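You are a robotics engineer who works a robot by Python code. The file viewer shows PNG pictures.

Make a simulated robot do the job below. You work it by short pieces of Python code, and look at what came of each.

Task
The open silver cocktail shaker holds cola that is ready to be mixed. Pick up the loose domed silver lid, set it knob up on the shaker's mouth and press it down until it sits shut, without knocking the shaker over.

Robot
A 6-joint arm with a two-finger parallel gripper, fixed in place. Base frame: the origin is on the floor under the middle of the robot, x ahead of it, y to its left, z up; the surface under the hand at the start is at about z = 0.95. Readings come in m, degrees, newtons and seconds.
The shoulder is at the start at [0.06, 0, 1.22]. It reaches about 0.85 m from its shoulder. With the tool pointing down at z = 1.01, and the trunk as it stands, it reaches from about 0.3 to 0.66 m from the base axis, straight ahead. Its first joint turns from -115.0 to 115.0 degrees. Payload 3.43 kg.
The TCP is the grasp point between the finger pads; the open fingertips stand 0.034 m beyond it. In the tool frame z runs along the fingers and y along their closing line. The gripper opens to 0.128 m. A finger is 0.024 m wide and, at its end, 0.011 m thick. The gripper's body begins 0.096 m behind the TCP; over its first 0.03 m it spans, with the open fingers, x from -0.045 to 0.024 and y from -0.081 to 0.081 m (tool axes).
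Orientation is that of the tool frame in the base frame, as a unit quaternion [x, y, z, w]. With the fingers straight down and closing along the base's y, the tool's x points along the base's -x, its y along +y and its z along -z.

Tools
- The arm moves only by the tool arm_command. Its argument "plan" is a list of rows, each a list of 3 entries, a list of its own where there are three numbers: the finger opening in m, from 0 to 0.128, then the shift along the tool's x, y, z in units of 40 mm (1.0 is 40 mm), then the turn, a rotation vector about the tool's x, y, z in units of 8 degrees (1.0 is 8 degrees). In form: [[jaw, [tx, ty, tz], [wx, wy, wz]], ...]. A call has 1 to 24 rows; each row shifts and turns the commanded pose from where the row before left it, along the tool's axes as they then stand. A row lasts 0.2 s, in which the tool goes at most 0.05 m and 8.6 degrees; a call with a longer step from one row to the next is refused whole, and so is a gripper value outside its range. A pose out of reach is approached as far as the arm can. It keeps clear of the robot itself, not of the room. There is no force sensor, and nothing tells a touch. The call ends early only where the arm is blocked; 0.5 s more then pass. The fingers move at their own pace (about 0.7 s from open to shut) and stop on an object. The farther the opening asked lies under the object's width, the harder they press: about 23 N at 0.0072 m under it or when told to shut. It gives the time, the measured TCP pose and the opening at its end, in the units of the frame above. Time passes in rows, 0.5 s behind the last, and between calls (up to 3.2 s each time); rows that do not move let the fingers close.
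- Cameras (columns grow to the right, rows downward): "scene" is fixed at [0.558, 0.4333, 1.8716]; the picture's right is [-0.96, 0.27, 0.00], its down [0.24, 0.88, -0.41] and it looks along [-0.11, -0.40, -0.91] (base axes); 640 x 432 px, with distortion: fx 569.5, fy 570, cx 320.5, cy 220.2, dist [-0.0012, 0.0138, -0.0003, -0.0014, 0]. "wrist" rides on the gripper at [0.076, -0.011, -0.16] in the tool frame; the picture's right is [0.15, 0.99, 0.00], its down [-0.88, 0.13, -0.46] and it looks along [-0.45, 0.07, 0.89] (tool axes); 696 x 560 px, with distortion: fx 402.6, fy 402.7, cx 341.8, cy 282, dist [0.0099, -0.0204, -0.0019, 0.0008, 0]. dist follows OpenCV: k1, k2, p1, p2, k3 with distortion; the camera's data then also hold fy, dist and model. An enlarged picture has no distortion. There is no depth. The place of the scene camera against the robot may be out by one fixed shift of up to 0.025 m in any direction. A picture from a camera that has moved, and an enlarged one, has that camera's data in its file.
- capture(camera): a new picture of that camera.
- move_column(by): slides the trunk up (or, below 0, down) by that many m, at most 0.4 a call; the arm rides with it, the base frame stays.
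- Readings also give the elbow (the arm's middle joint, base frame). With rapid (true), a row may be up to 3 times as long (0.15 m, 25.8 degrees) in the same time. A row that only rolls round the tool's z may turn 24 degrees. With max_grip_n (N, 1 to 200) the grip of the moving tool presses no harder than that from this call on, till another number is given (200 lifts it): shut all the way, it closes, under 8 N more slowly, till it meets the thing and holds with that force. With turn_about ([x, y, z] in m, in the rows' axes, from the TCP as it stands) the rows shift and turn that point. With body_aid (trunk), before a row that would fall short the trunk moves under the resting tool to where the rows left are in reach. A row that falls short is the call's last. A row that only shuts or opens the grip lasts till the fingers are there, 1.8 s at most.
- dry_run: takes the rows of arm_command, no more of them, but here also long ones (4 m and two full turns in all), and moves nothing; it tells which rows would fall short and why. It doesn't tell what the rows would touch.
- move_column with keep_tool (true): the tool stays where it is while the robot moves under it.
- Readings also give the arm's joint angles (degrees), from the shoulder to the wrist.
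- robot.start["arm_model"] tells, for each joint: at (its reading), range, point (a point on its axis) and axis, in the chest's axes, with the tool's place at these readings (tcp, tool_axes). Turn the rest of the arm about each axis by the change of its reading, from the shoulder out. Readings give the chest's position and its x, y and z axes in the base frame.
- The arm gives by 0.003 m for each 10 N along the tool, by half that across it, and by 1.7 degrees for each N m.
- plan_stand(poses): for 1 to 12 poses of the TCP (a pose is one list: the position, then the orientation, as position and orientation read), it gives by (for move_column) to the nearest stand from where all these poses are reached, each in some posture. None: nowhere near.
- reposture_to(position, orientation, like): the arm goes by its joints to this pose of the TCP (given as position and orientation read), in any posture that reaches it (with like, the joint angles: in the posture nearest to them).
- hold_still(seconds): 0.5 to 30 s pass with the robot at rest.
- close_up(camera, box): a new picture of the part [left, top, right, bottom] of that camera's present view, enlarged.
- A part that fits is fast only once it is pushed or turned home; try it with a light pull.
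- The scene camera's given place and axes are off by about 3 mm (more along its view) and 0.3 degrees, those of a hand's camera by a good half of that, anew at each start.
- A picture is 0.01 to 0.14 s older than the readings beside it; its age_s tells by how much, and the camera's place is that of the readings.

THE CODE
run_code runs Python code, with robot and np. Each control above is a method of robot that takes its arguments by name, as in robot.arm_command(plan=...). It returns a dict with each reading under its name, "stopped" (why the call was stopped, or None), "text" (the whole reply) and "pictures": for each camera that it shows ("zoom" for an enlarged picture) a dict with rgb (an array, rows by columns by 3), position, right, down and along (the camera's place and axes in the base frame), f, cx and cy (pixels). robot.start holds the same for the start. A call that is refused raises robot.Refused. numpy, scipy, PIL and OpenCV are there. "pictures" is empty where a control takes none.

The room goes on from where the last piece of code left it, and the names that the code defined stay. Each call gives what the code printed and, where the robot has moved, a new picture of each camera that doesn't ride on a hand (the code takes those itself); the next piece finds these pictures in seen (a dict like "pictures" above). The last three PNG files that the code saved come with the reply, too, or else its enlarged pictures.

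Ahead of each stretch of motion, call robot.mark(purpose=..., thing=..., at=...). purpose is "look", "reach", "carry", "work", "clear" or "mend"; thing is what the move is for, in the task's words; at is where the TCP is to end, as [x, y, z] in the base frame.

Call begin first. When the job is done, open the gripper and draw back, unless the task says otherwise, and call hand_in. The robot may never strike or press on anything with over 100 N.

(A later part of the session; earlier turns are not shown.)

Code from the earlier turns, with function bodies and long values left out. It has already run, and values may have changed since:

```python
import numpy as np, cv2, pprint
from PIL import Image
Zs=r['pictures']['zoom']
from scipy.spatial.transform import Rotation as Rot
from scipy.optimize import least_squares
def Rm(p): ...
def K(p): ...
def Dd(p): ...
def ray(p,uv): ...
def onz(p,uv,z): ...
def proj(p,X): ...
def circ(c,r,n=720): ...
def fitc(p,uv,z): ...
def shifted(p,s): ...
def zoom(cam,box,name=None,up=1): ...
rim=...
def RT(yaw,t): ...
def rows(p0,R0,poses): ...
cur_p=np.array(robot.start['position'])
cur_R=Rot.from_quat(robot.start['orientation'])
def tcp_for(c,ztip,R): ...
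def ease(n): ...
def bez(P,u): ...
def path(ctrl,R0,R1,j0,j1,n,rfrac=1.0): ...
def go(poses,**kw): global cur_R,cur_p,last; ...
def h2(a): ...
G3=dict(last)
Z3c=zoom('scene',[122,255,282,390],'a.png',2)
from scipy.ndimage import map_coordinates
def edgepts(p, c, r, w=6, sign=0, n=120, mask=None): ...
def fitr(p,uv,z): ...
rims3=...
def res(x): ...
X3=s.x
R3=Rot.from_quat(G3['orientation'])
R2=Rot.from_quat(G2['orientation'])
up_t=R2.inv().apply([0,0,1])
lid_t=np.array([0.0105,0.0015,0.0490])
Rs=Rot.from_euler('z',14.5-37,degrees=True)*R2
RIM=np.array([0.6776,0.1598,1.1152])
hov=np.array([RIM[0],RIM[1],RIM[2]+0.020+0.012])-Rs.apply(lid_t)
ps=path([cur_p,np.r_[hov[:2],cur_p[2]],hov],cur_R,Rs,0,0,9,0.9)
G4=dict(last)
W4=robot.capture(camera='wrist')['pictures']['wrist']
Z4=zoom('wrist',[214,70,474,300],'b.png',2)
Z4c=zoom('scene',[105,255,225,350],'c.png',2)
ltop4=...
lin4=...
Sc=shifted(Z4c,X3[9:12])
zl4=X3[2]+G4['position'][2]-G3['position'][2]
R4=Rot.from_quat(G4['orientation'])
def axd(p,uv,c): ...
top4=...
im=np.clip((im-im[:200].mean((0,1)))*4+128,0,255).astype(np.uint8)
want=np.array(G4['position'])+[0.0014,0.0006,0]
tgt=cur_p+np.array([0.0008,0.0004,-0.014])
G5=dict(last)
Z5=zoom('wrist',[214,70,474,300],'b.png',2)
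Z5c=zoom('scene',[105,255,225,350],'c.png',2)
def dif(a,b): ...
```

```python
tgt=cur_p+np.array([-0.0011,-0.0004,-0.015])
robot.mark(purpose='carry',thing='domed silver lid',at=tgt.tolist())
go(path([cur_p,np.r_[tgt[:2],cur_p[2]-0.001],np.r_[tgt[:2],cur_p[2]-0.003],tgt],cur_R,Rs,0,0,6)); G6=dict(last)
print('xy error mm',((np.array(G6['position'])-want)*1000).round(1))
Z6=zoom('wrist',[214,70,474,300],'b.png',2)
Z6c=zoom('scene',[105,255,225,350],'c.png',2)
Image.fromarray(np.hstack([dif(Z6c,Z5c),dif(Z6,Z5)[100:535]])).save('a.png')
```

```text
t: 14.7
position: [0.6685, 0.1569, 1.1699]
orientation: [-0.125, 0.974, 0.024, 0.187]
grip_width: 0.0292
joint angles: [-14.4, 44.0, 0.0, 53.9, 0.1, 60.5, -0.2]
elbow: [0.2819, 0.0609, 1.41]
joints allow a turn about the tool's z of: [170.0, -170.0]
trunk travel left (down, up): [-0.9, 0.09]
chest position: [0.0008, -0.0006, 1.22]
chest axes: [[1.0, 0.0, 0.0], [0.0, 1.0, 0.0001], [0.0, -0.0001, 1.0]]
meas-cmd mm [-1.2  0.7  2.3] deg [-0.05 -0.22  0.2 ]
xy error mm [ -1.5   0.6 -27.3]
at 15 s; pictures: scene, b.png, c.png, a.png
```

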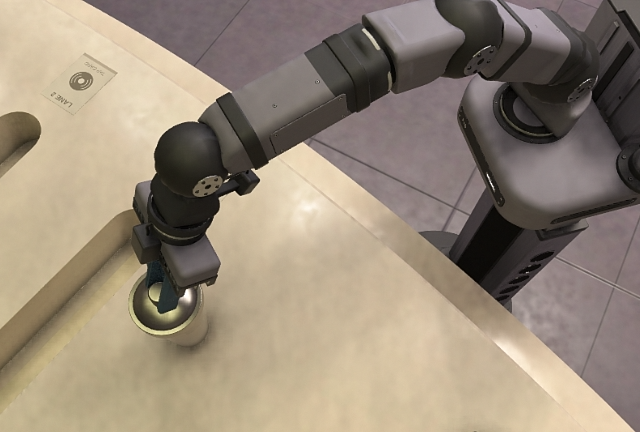

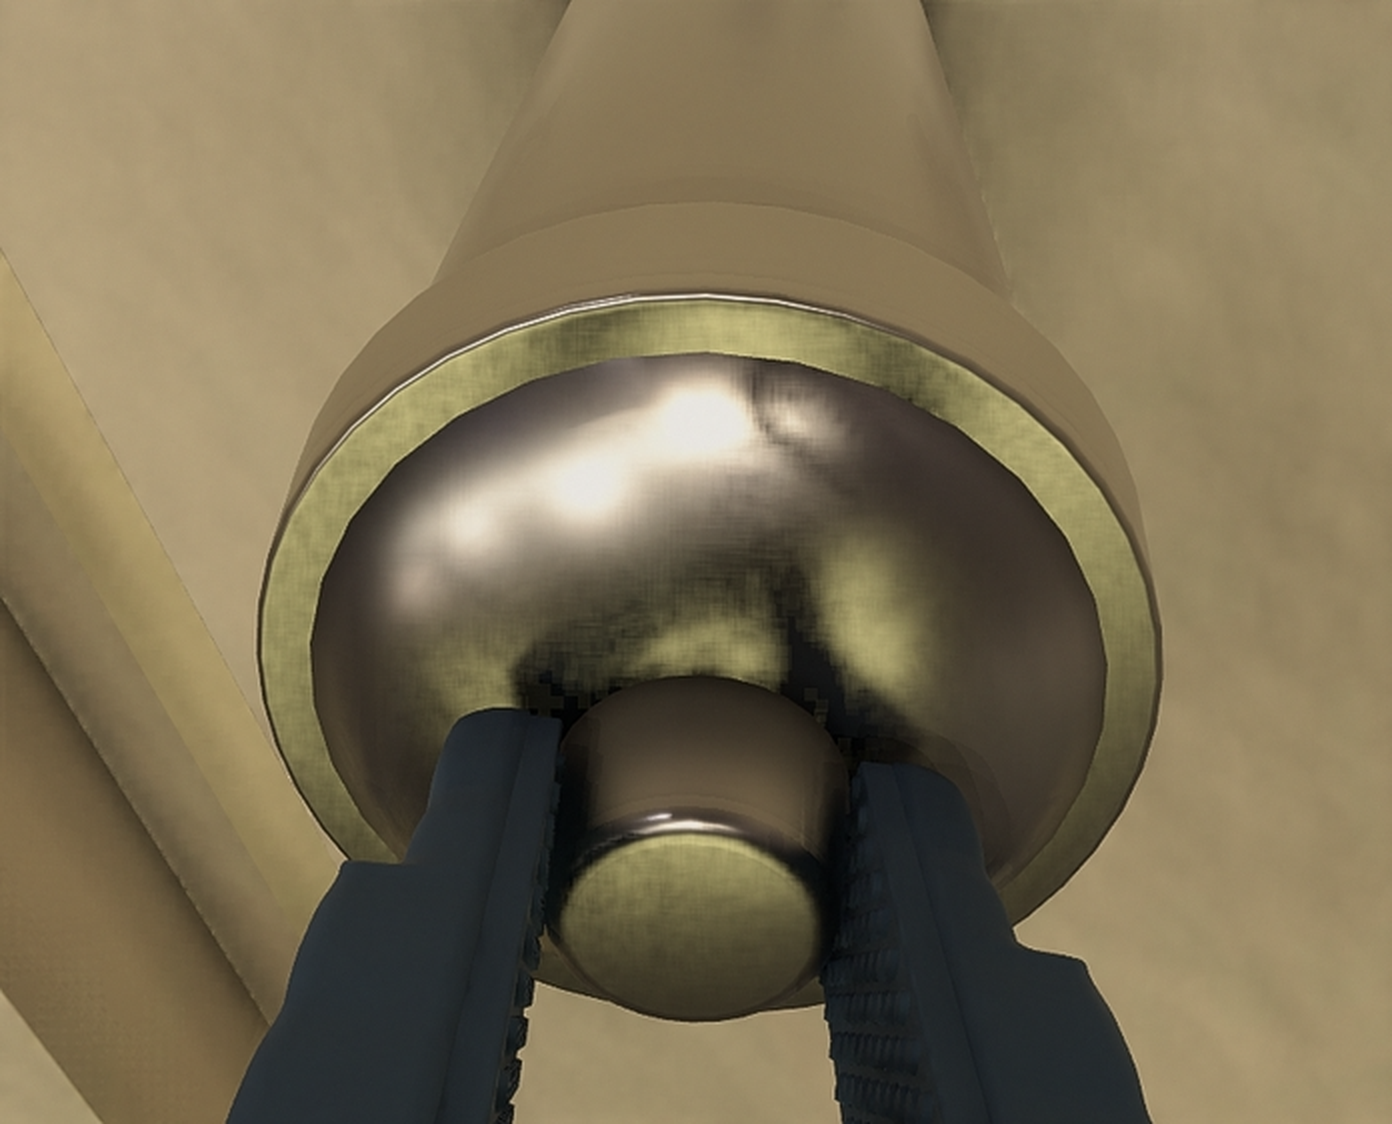

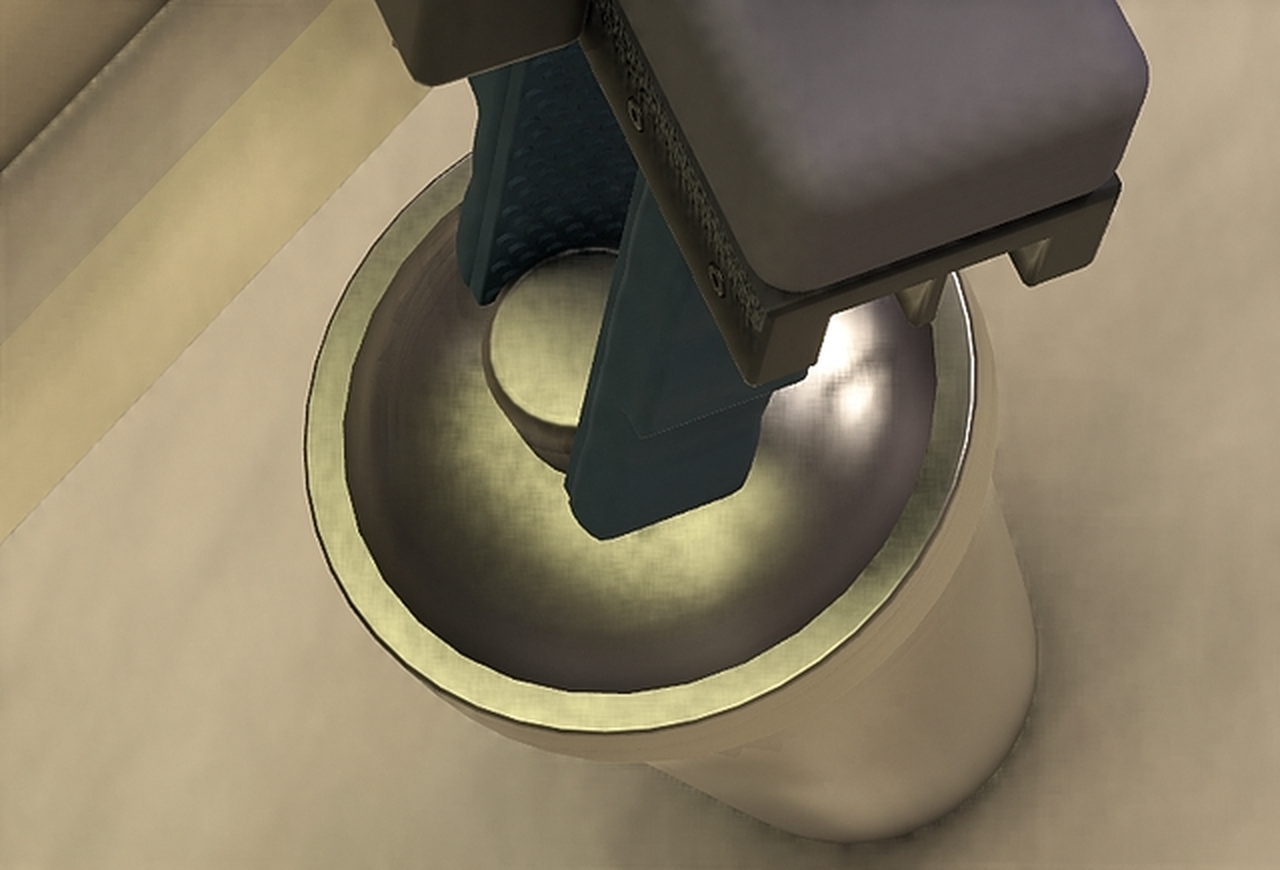

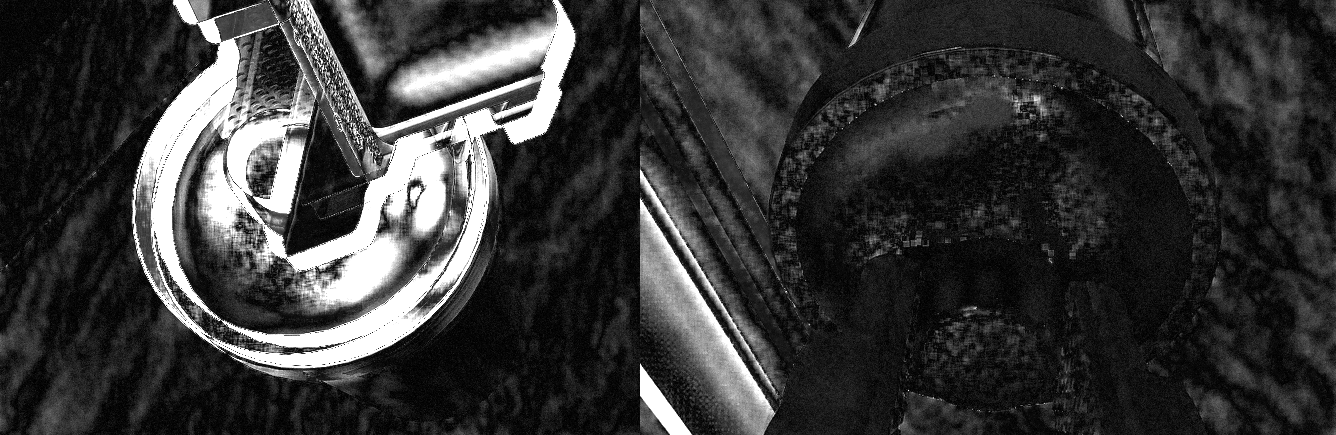

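```python
tgt=cur_p+np.array([0.0016,0.0000,-0.010])
robot.mark(purpose='work',thing='domed silver lid',at=tgt.tolist())
go(path([cur_p,tgt],cur_R,Rs,0,0,6)+[(tgt,Rs,0)]); G7=dict(last)
print('xy error mm',((np.array(G7['position'])-want)*1000).round(1))
Z7=zoom('wrist',[214,70,474,300],'b.png',2)
Z7c=zoom('scene',[105,255,225,350],'c.png',2)
Image.fromarray(np.hstack([dif(Z7c,Z6c),dif(Z7,Z6)[100:535]])).save('a.png')
```

```text
t: 16.1
position: [0.6692, 0.1553, 1.1695]
orientation: [-0.125, 0.973, 0.026, 0.193]
grip_width: 0.0292
joint angles: [-14.3, 44.0, 0.0, 54.3, 0.2, 59.4, -0.4]
elbow: [0.2838, 0.0553, 1.4084]
joints allow a turn about the tool's z of: [170.0, -170.0]
trunk travel left (down, up): [-0.9, 0.09]
chest position: [-0.0026, -0.0017, 1.2211]
chest axes: [[1.0, 0.0, 0.002], [0.0, 1.0, 0.0005], [-0.002, -0.0005, 1.0]]
meas-cmd mm [-2.1 -0.9 11.9] deg [ 0.26 -0.88  0.24]
xy error mm [ -0.8  -1.  -27.7]
at 16 s; pictures: scene, b.png, c.png, a.png
```

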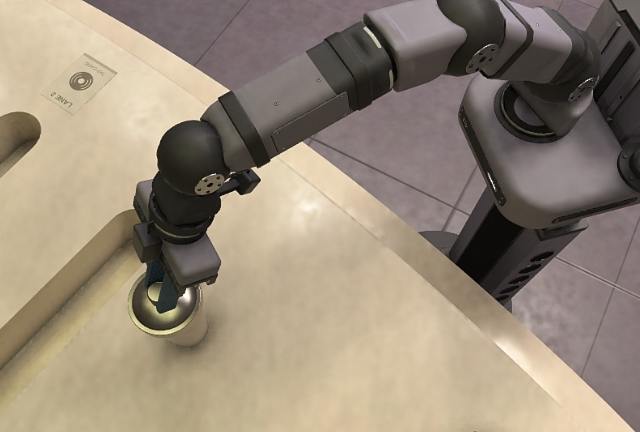

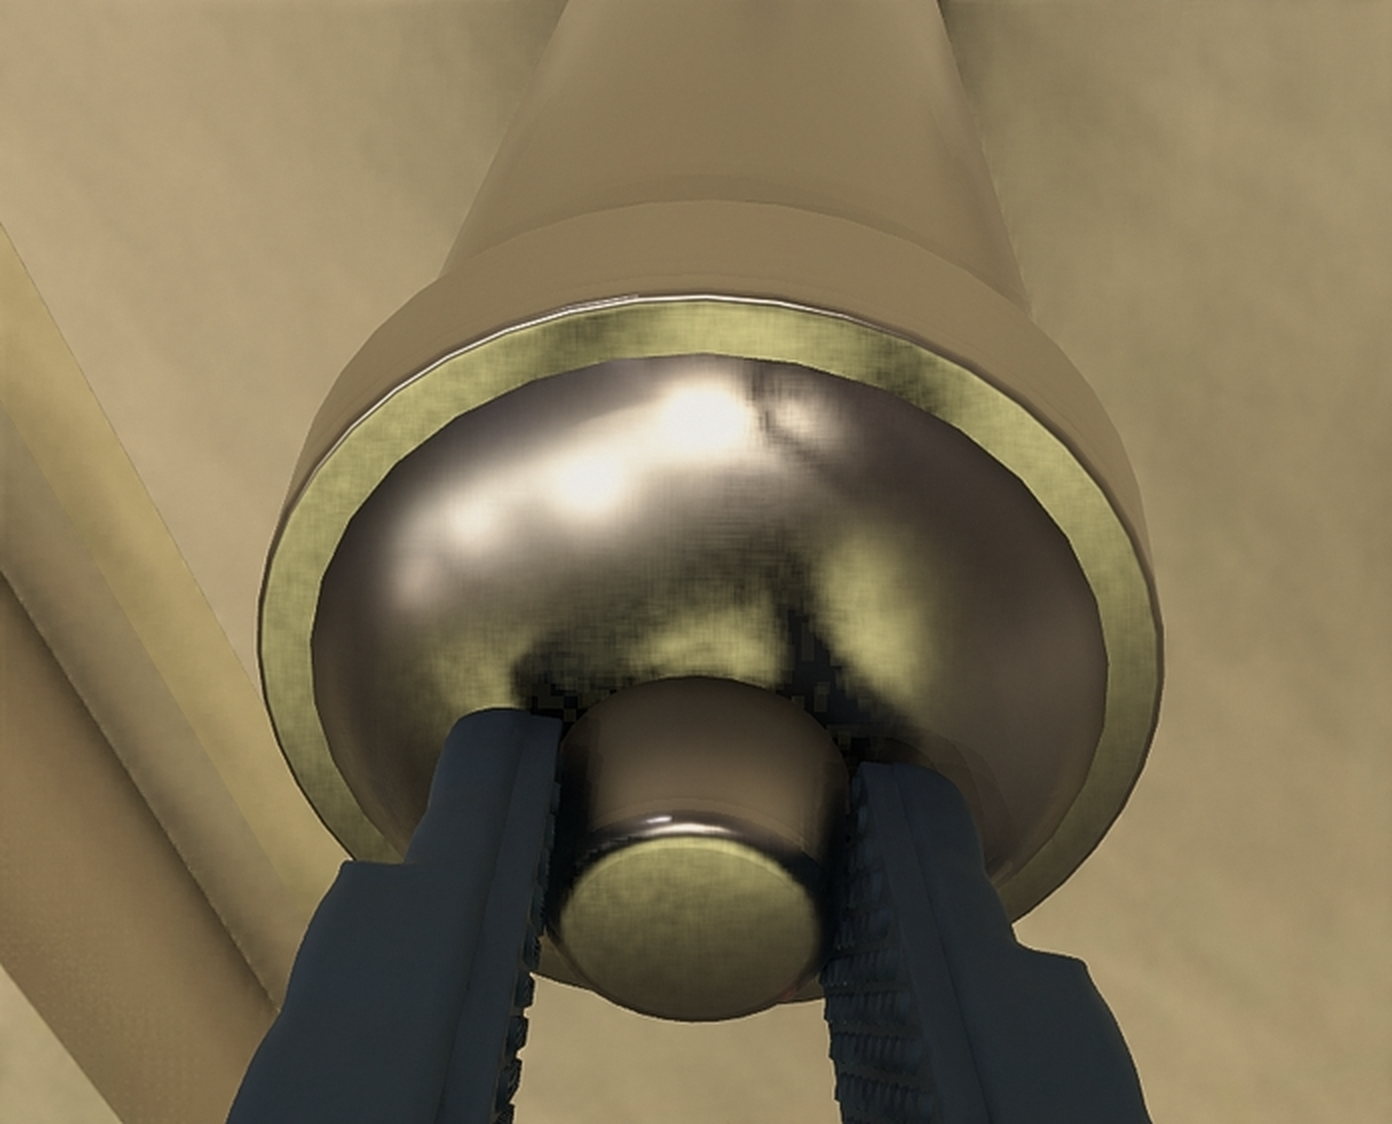

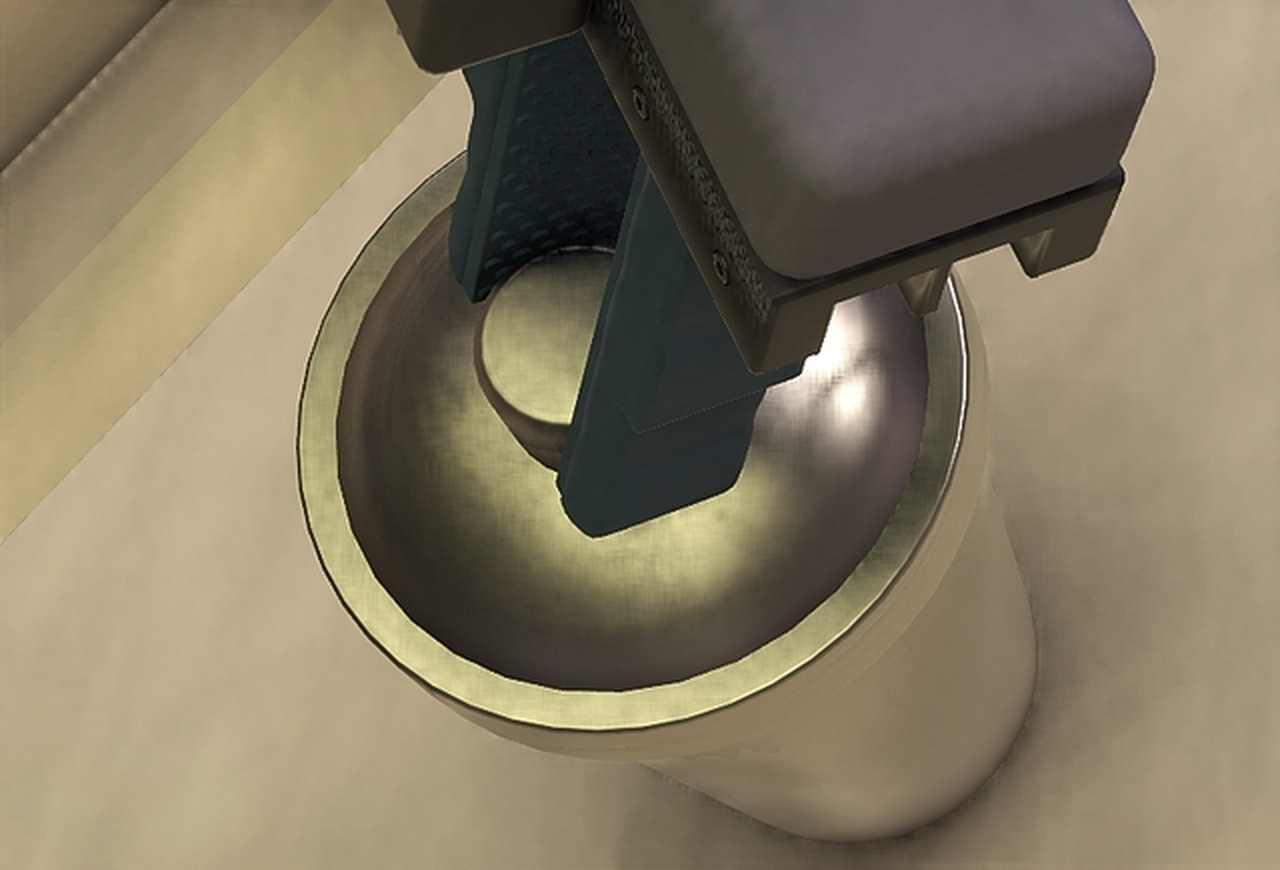

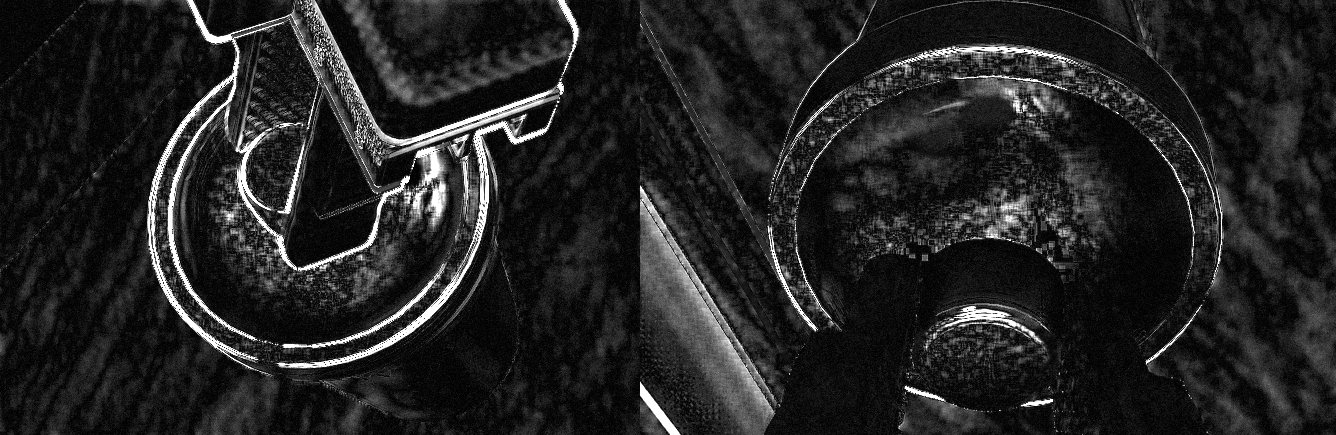

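```python
Zb0=zoom('scene',[140,280,246,360]); Zwb0=zoom('wrist',[290,10,430,125])
tgt=np.array([0.6698,0.1560,1.1750])
robot.mark(purpose='work',thing='domed silver lid',at=tgt.tolist())
go(path([cur_p,tgt],cur_R,Rs,0,0,6)); G8=dict(last)
Z8=zoom('wrist',[214,70,474,300])
Zb1=zoom('scene',[140,280,246,360]); Zwb1=zoom('wrist',[290,10,430,125])
Image.fromarray(np.hstack([Zb0['rgb'],Zb1['rgb'],np.dstack([dif(Zb0,Zb1)]*3)])).save('a.png')
Image.fromarray(np.hstack([Zwb0['rgb'],Zwb1['rgb']])).save('b.png')
Image.fromarray(np.hstack([Z7['rgb'],Z8['rgb']])).save('c.png')
```

```text
t: 17.5
position: [0.669, 0.1554, 1.174]
orientation: [-0.126, 0.974, 0.023, 0.185]
grip_width: 0.0292
joint angles: [-14.3, 44.0, 0.0, 53.0, 0.1, 61.5, -0.4]
elbow: [0.2838, 0.0553, 1.4084]
joints allow a turn about the tool's z of: [170.0, -170.0]
trunk travel left (down, up): [-0.9, 0.09]
chest position: [0.0007, 0.0011, 1.2201]
chest axes: [[1.0, 0.0, -0.0001], [0.0, 1.0, 0.0], [0.0001, 0.0, 1.0]]
meas-cmd mm [-0.8 -0.6 -1. ] deg [-0.21 -0.01  0.3 ]
at 18 s; pictures: scene, a.png, b.png, c.png
```

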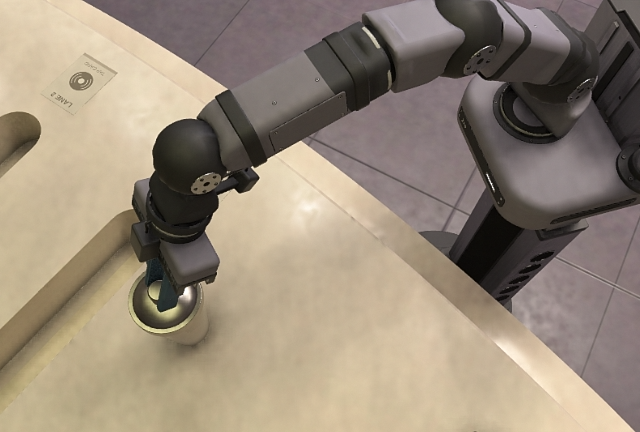

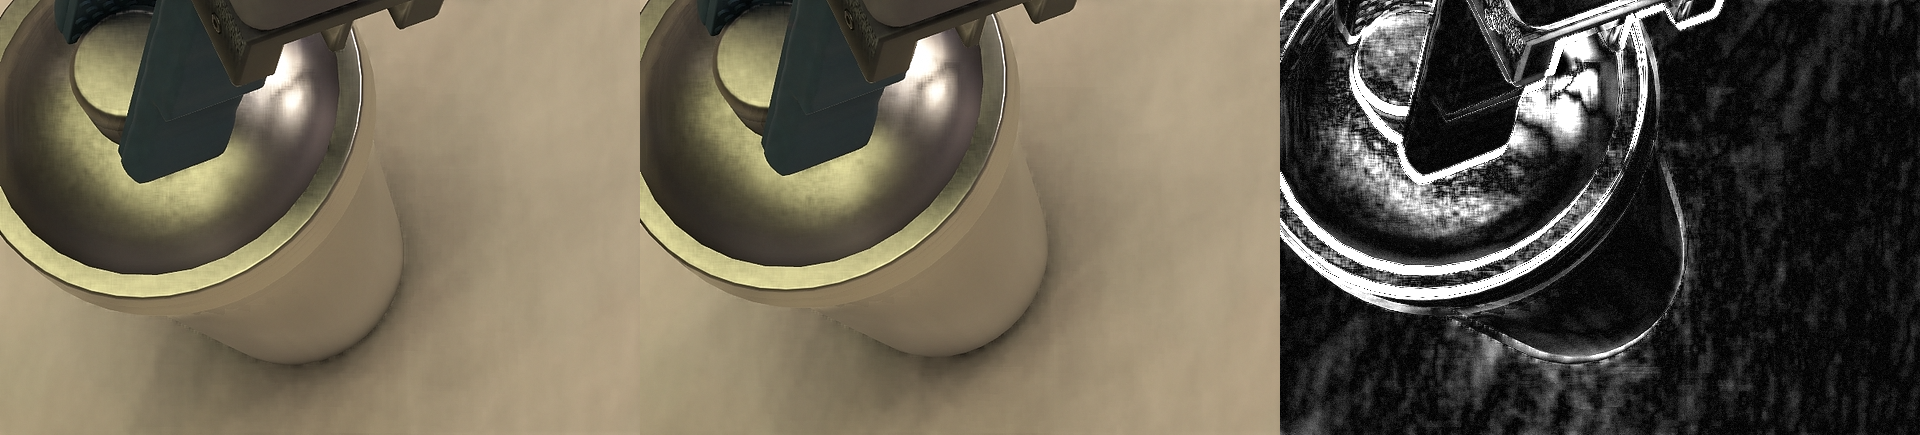

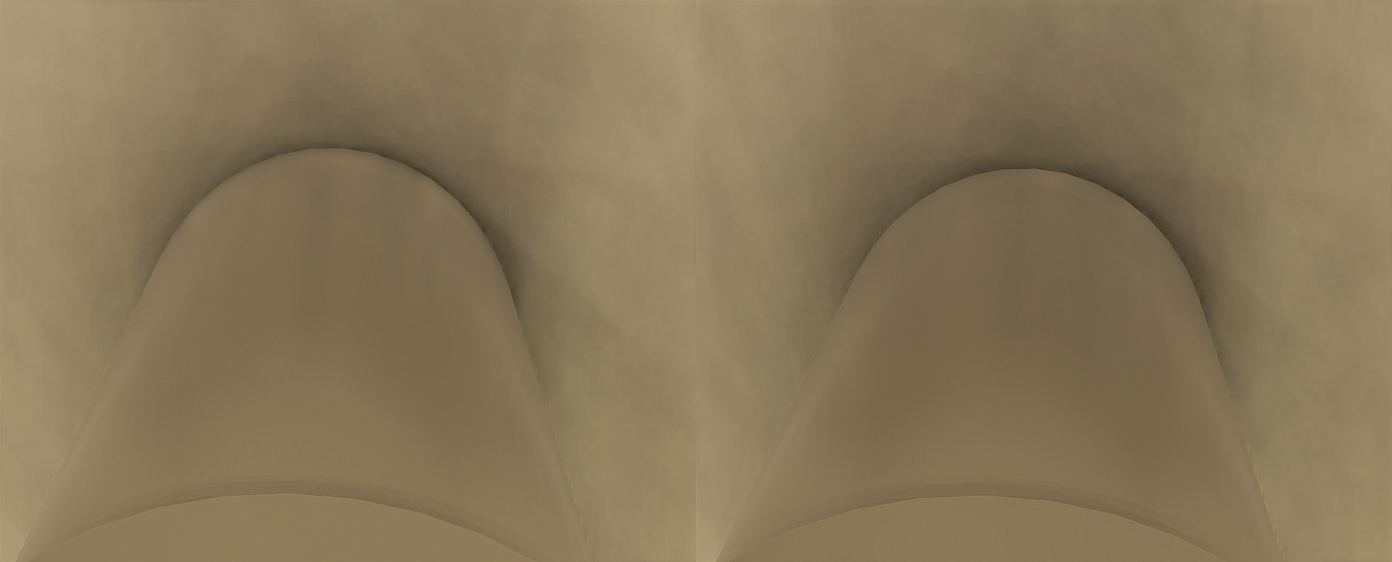

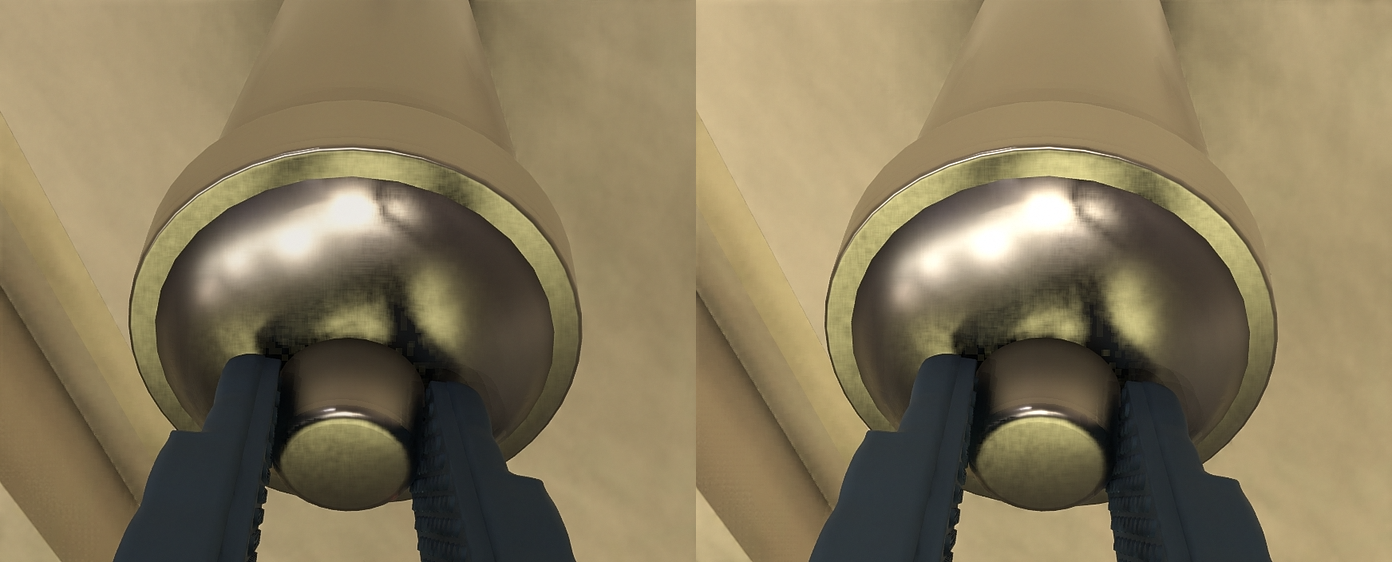

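```python
def big(Z,box,up,gain=3):
    im=Z['rgb'][box[1]:box[3],box[0]:box[2]].astype(np.float32); im=np.clip((im-im.mean((0,1)))*gain+128,0,255).astype(np.uint8)
    return np.array(Image.fromarray(im).resize((im.shape[1]*up,im.shape[0]*up),Image.LANCZOS))
Image.fromarray(np.vstack([big(Zb0,[200,180,440,390],3),big(Zb1,[200,180,440,390],3)])).save('a.png')
for nm,Zw_,Zs_ in (('pressed',Zwb0,Zb0),('pulled',Zwb1,Zb1)):
    Sc=shifted(Zs_,X3[9:12]); c=np.array([0.6775,0.160,0.952])
    print(nm,{k:np.round(v,4) for k,v in Zw_.items() if k in('position','along','f','cx','cy')})
    # wrist outline of the foot
    g=cv2.GaussianBlur(Zw_['rgb'].astype(np.float32).mean(2),(0,0),1.0); pw=[]
    for u in range(220,450,10):
        col=np.gradient(g[130:240,u]); pw.append([u,130+col.argmax()])
    g=cv2.GaussianBlur(Zs_['rgb'].astype(np.float32).mean(2),(0,0),1.0); pss=[]
    for a in np.radians(np.arange(10,115,5)):
        s_=np.arange(85,130,.25); q=np.array([300,250])+s_[:,None]*[np.cos(a),np.sin(a)]
        v=np.gradient(map_coordinates(g,[q[:,1],q[:,0]],order=1)); pss.append(q[v.argmin()])
    def rs(x):
        return np.r_[np.linalg.norm(onz(Zw_,pw,x[2])[:,:2]-x[:2],axis=1)-0.031,np.linalg.norm(onz(Sc,pss,x[2])[:,:2]-x[:2],axis=1)-0.031]
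    s=least_squares(rs,c,loss='cauchy',f_scale=0.0003); print(nm,s.x.round(4),np.median(np.abs(s.fun)),np.abs(s.fun).max())
    print(fitr(Zw_,pw,0.952),fitr(Sc,pss,0.952))
for G in (G6,G7,G8):
    R=Rot.from_quat(G['orientation']); print(np.array(G['position'])+R.apply(lid_t), np.degrees(R.apply(up_t)[:2]))
```

```text
pressed {'position': array([0.5462, 0.1136, 1.2891]), 'along': array([ 0.7135,  0.2574, -0.6516]), 'f': np.float64(1975.4), 'cx': np.float64(259.5), 'cy': np.float64(1329.0)}
pressed [0.6782 0.1615 0.9602] 0.00013922007938661773 0.0005107499835022081
(array([0.6808, 0.1618, 0.0308]), np.float64(3e-05)) (array([0.6788, 0.1602, 0.0301]), np.float64(9e-05))
pulled {'position': array([0.5462, 0.1128, 1.2961]), 'along': array([ 0.7036,  0.2533, -0.6639]), 'f': np.float64(1975.4), 'cx': np.float64(259.5), 'cy': np.float64(1329.0)}
pulled [0.6777 0.1599 0.9596] 0.00020735510085400505 0.0010856178382313564
(array([0.681 , 0.1607, 0.0319]), np.float64(4e-05)) (array([0.6771, 0.1583, 0.0304]), np.float64(5e-05))
[0.67624209 0.16047081 1.12049545] [-0.21518818  0.04708405]
[0.67751    0.15914515 1.12020843] [-0.87749189 -0.26518784]
[0.67655833 0.15884406 1.12455801] [-0.00916498  0.20865326]
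at 18 s; pictures: a.png
```

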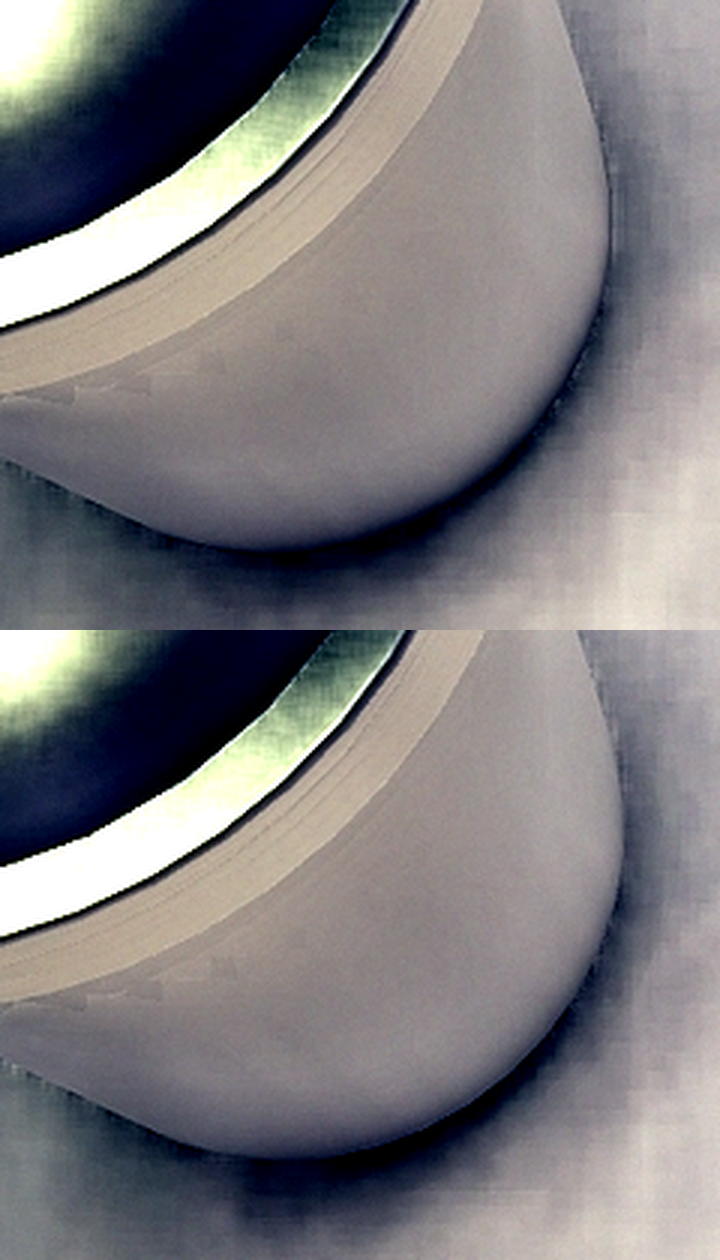

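```python
def outline(Z):
    g=cv2.GaussianBlur(Z['rgb'].astype(np.float32),(0,0),1.0); g=g.mean(2); out=[]
    c0=np.array([328.,335.])
    for a in np.radians(np.arange(190,352,3)):
        s_=np.arange(140,225,.1); q=c0+s_[:,None]*[np.cos(a),np.sin(a)]
        v=np.gradient(map_coordinates(g,[q[:,1],q[:,0]],order=3)); out.append(q[v.argmin()])
    return np.array(out)
ims=[]
for nm,Z in (('pressed',Zwb0),('pulled',Zwb1)):
    o=outline(Z); im=Z['rgb'].copy()
    for q in o: cv2.circle(im,(int(round(q[0])),int(round(q[1]))),1,(255,0,0),-1)
    ims.append(im)
    P=onz(Z,o,0.952)[:,:2]; f=lambda x: np.linalg.norm(P-x[:2],axis=1)-x[2]
    s=least_squares(f,[0.68,0.16,0.031],loss='cauchy',f_scale=0.0001); print(nm,s.x.round(5),np.median(np.abs(s.fun)))
Image.fromarray(np.hstack(ims)).save('a.png')
Image.fromarray(np.hstack([big(Zwb0,[0,0,696,562],1,4),big(Zwb1,[0,0,696,562],1,4)])).save('b.png')
```

```text
pressed [0.68108 0.16183 0.03102] 3.5193527071703326e-05
pulled [0.68071 0.16058 0.03151] 2.659770188656943e-05
at 18 s; pictures: a.png, b.png
```

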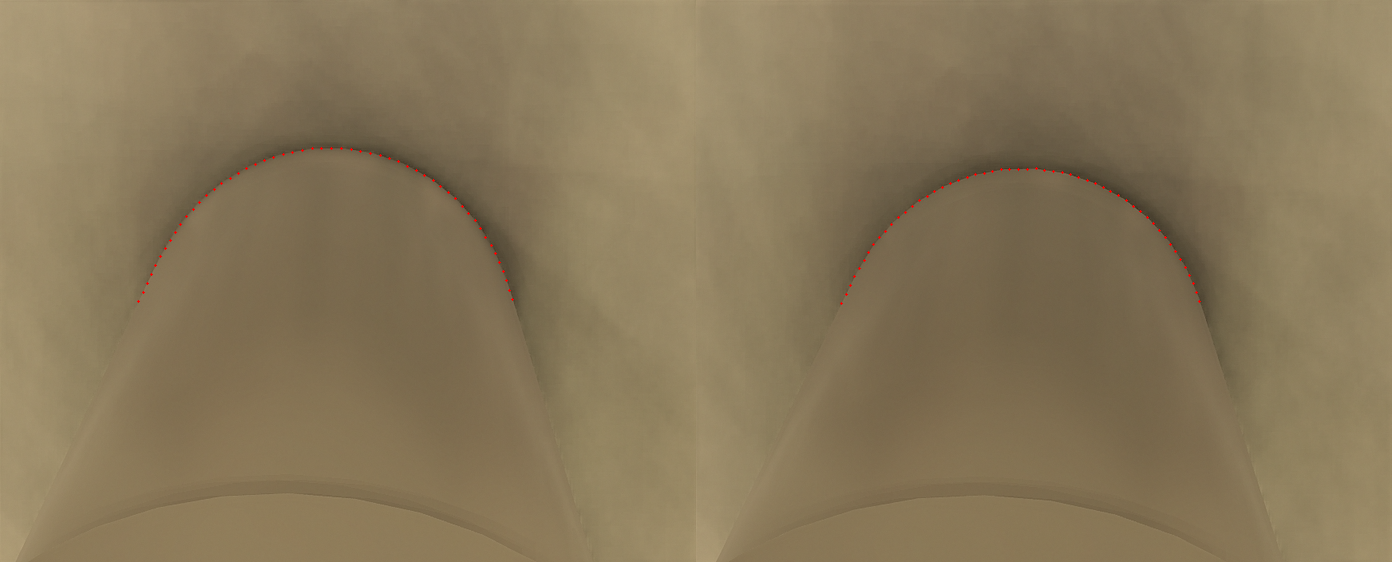

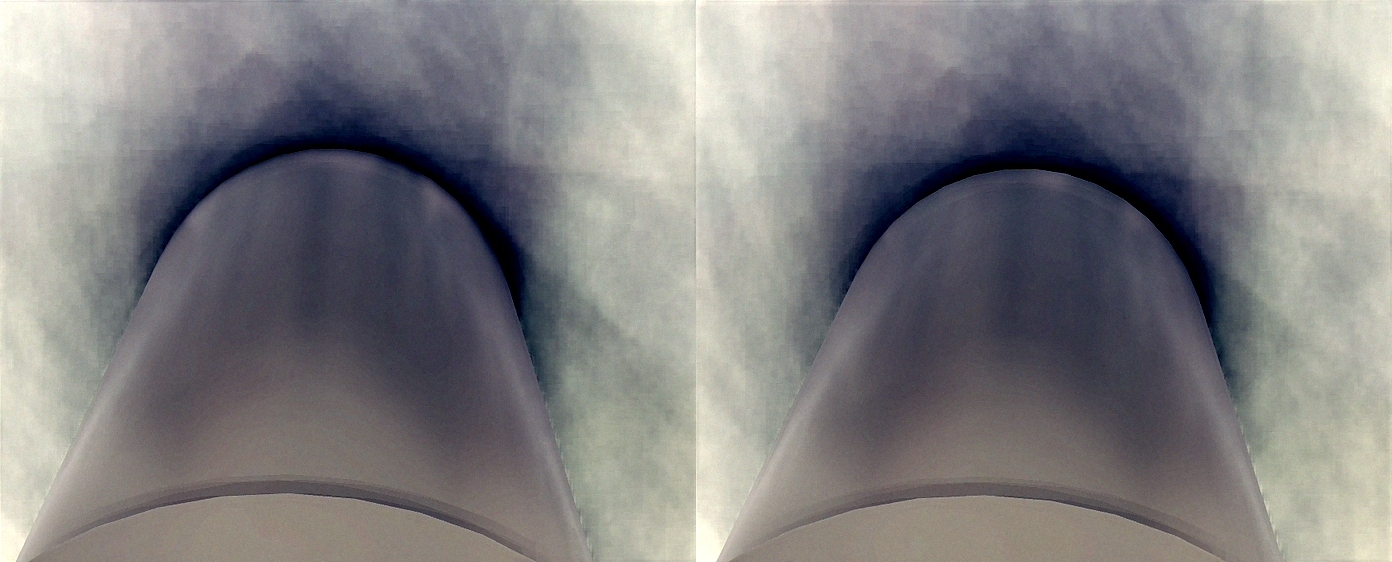

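```python
dn=np.array([0.6698,0.1560,1.1682])
robot.mark(purpose='work',thing='domed silver lid',at=dn.tolist())
go(path([cur_p,dn],cur_R,Rs,0,0,3))
zs_=Rs.apply([0,0,1]); up=dn-0.11*zs_+np.array([-0.04,-0.01,0.0])
robot.mark(purpose='clear',thing='domed silver lid',at=up.tolist())
go([(dn,Rs,0.06)]+path([dn,dn-0.07*zs_,up],Rs,Rs,0.06,0.09,8))
W9=robot.capture(camera='wrist')['pictures']['wrist']; Image.fromarray(W9['rgb']).save('a.png')
c=proj(W9,[[0.6775,0.16,1.09]])[0]
Z9=zoom('wrist',[c[0]-120,max(0,c[1]-110),c[0]+120,c[1]+110],'b.png',2)
Z9c=zoom('scene',[105,255,225,350],'c.png',2)
```

```text
t: 18.9
position: [0.6692, 0.1554, 1.1692]
orientation: [-0.125, 0.974, 0.023, 0.187]
grip_width: 0.0292
joint angles: [-14.3, 43.9, 0.0, 54.0, 0.0, 60.4, -0.3]
elbow: [0.2852, 0.0567, 1.4095]
joints allow a turn about the tool's z of: [170.0, -170.0]
trunk travel left (down, up): [-0.9, 0.09]
chest position: [0.0004, 0.0009, 1.2202]
chest axes: [[1.0, 0.0, 0.0001], [0.0, 1.0, 0.0002], [-0.0001, -0.0002, 1.0]]
meas-cmd mm [-0.6 -0.6  1. ] deg [-0.16 -0.23  0.18]
t: 22.4
position: [0.5894, 0.1348, 1.2706]
orientation: [-0.124, 0.975, 0.025, 0.184]
grip_width: 0.0905
joint angles: [-14.3, 23.5, 0.0, 68.1, 0.2, 66.8, -0.3]
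elbow: [0.2065, 0.0388, 1.4786]
joints allow a turn about the tool's z of: [170.0, -170.0]
trunk travel left (down, up): [-0.9, 0.09]
chest position: [0.0005, 0.0011, 1.2202]
chest axes: [[1.0, 0.0, 0.0], [0.0, 1.0, 0.0], [0.0, 0.0, 1.0]]
meas-cmd mm [-1.3 -1.   0.1] deg [0.04 0.16 0.1 ]
at 22 s; pictures: scene, a.png, b.png, c.png
```

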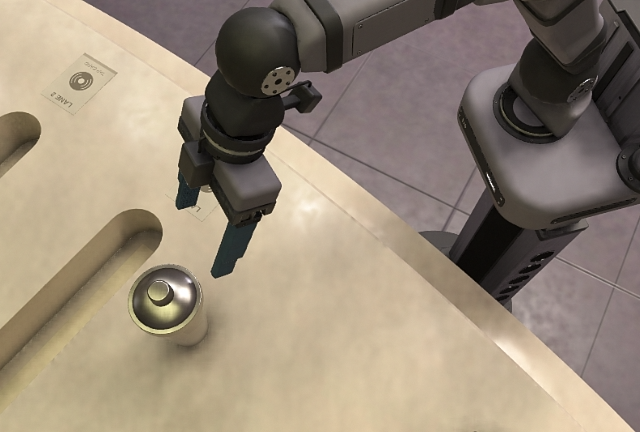

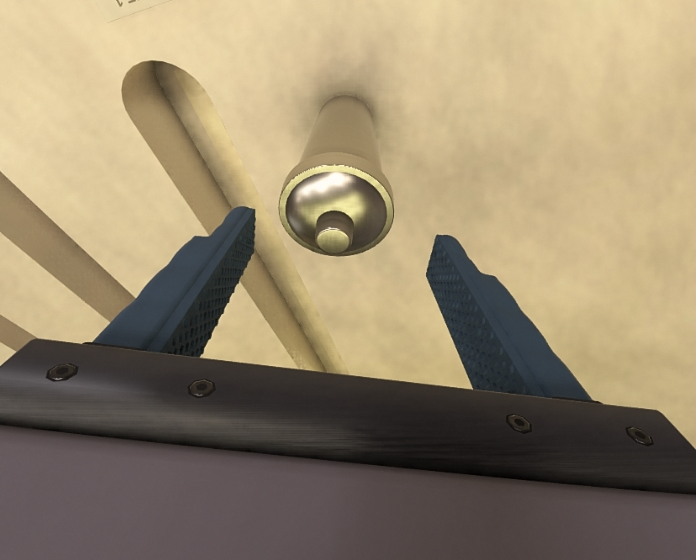

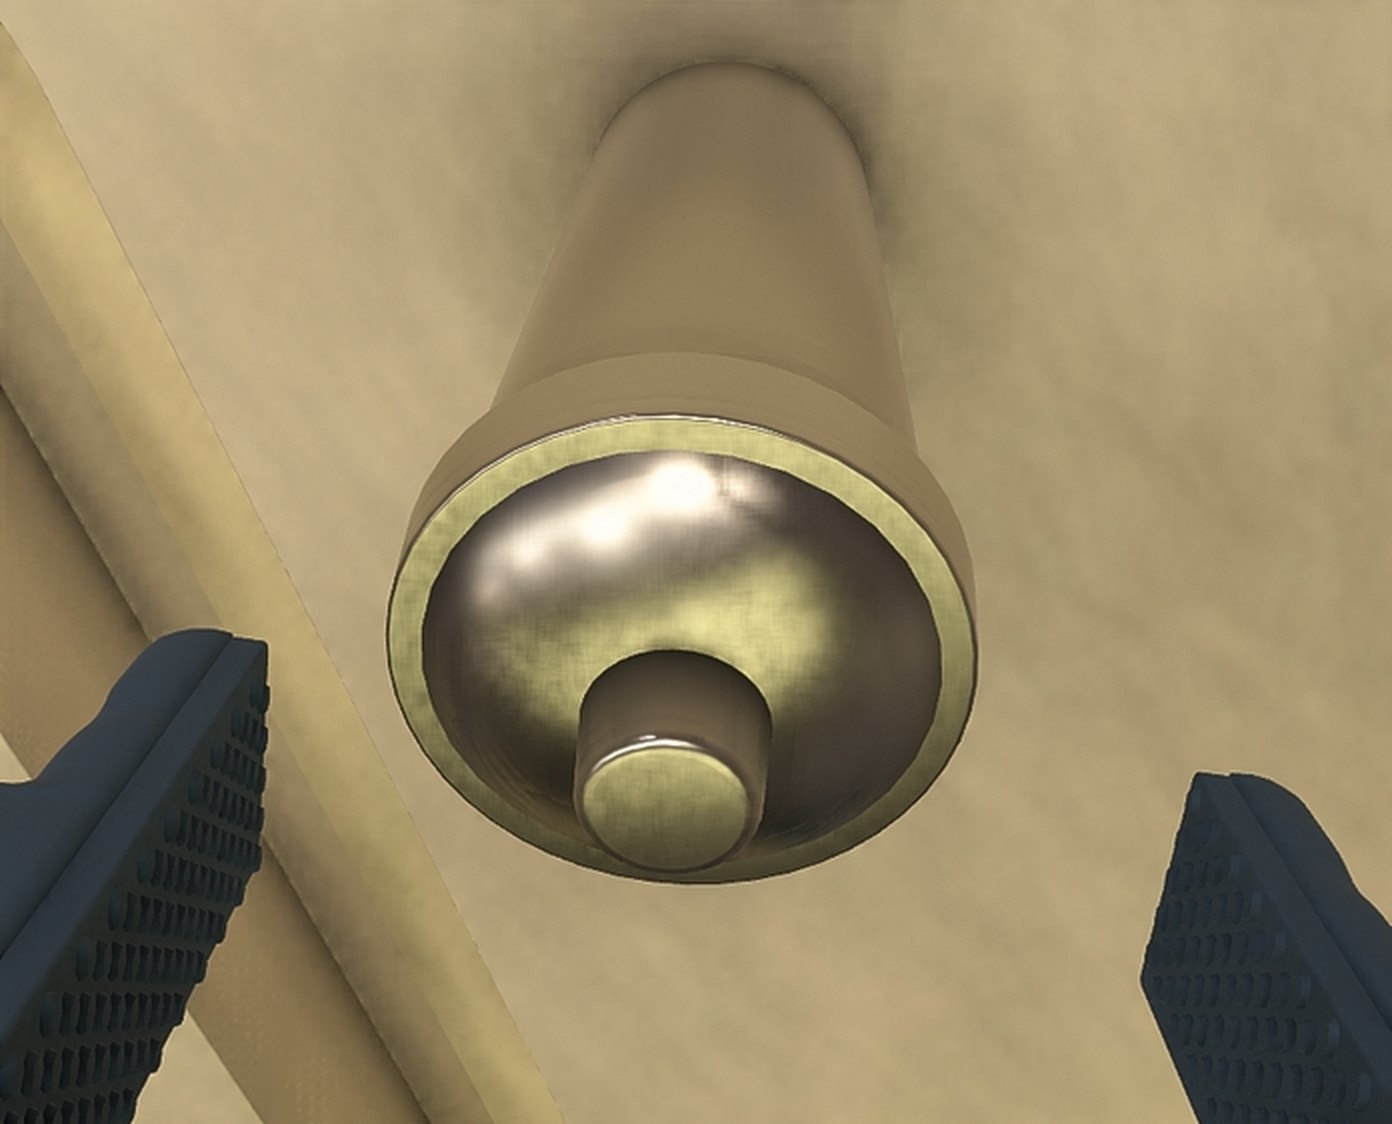

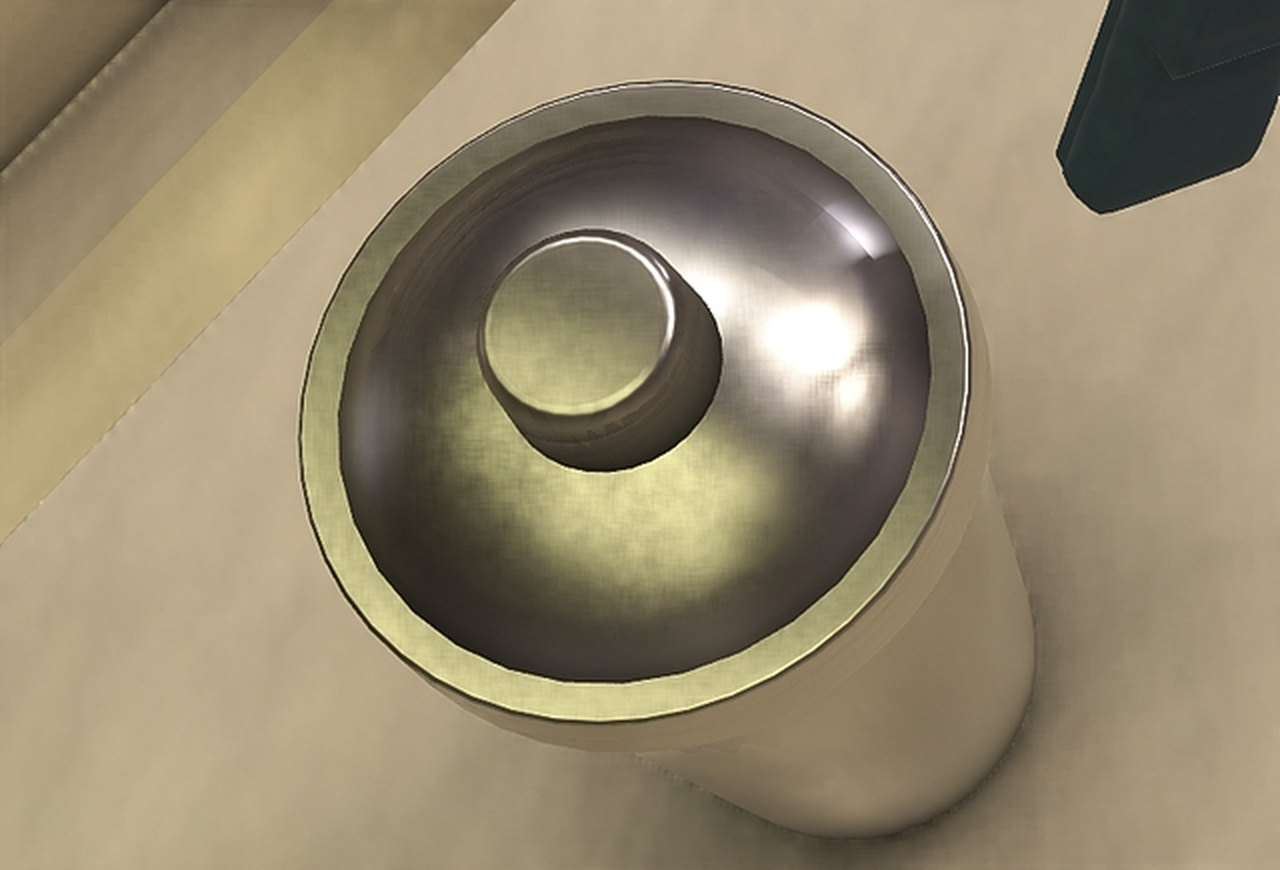

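Request:
hand_in()

```text
Handed in.
```

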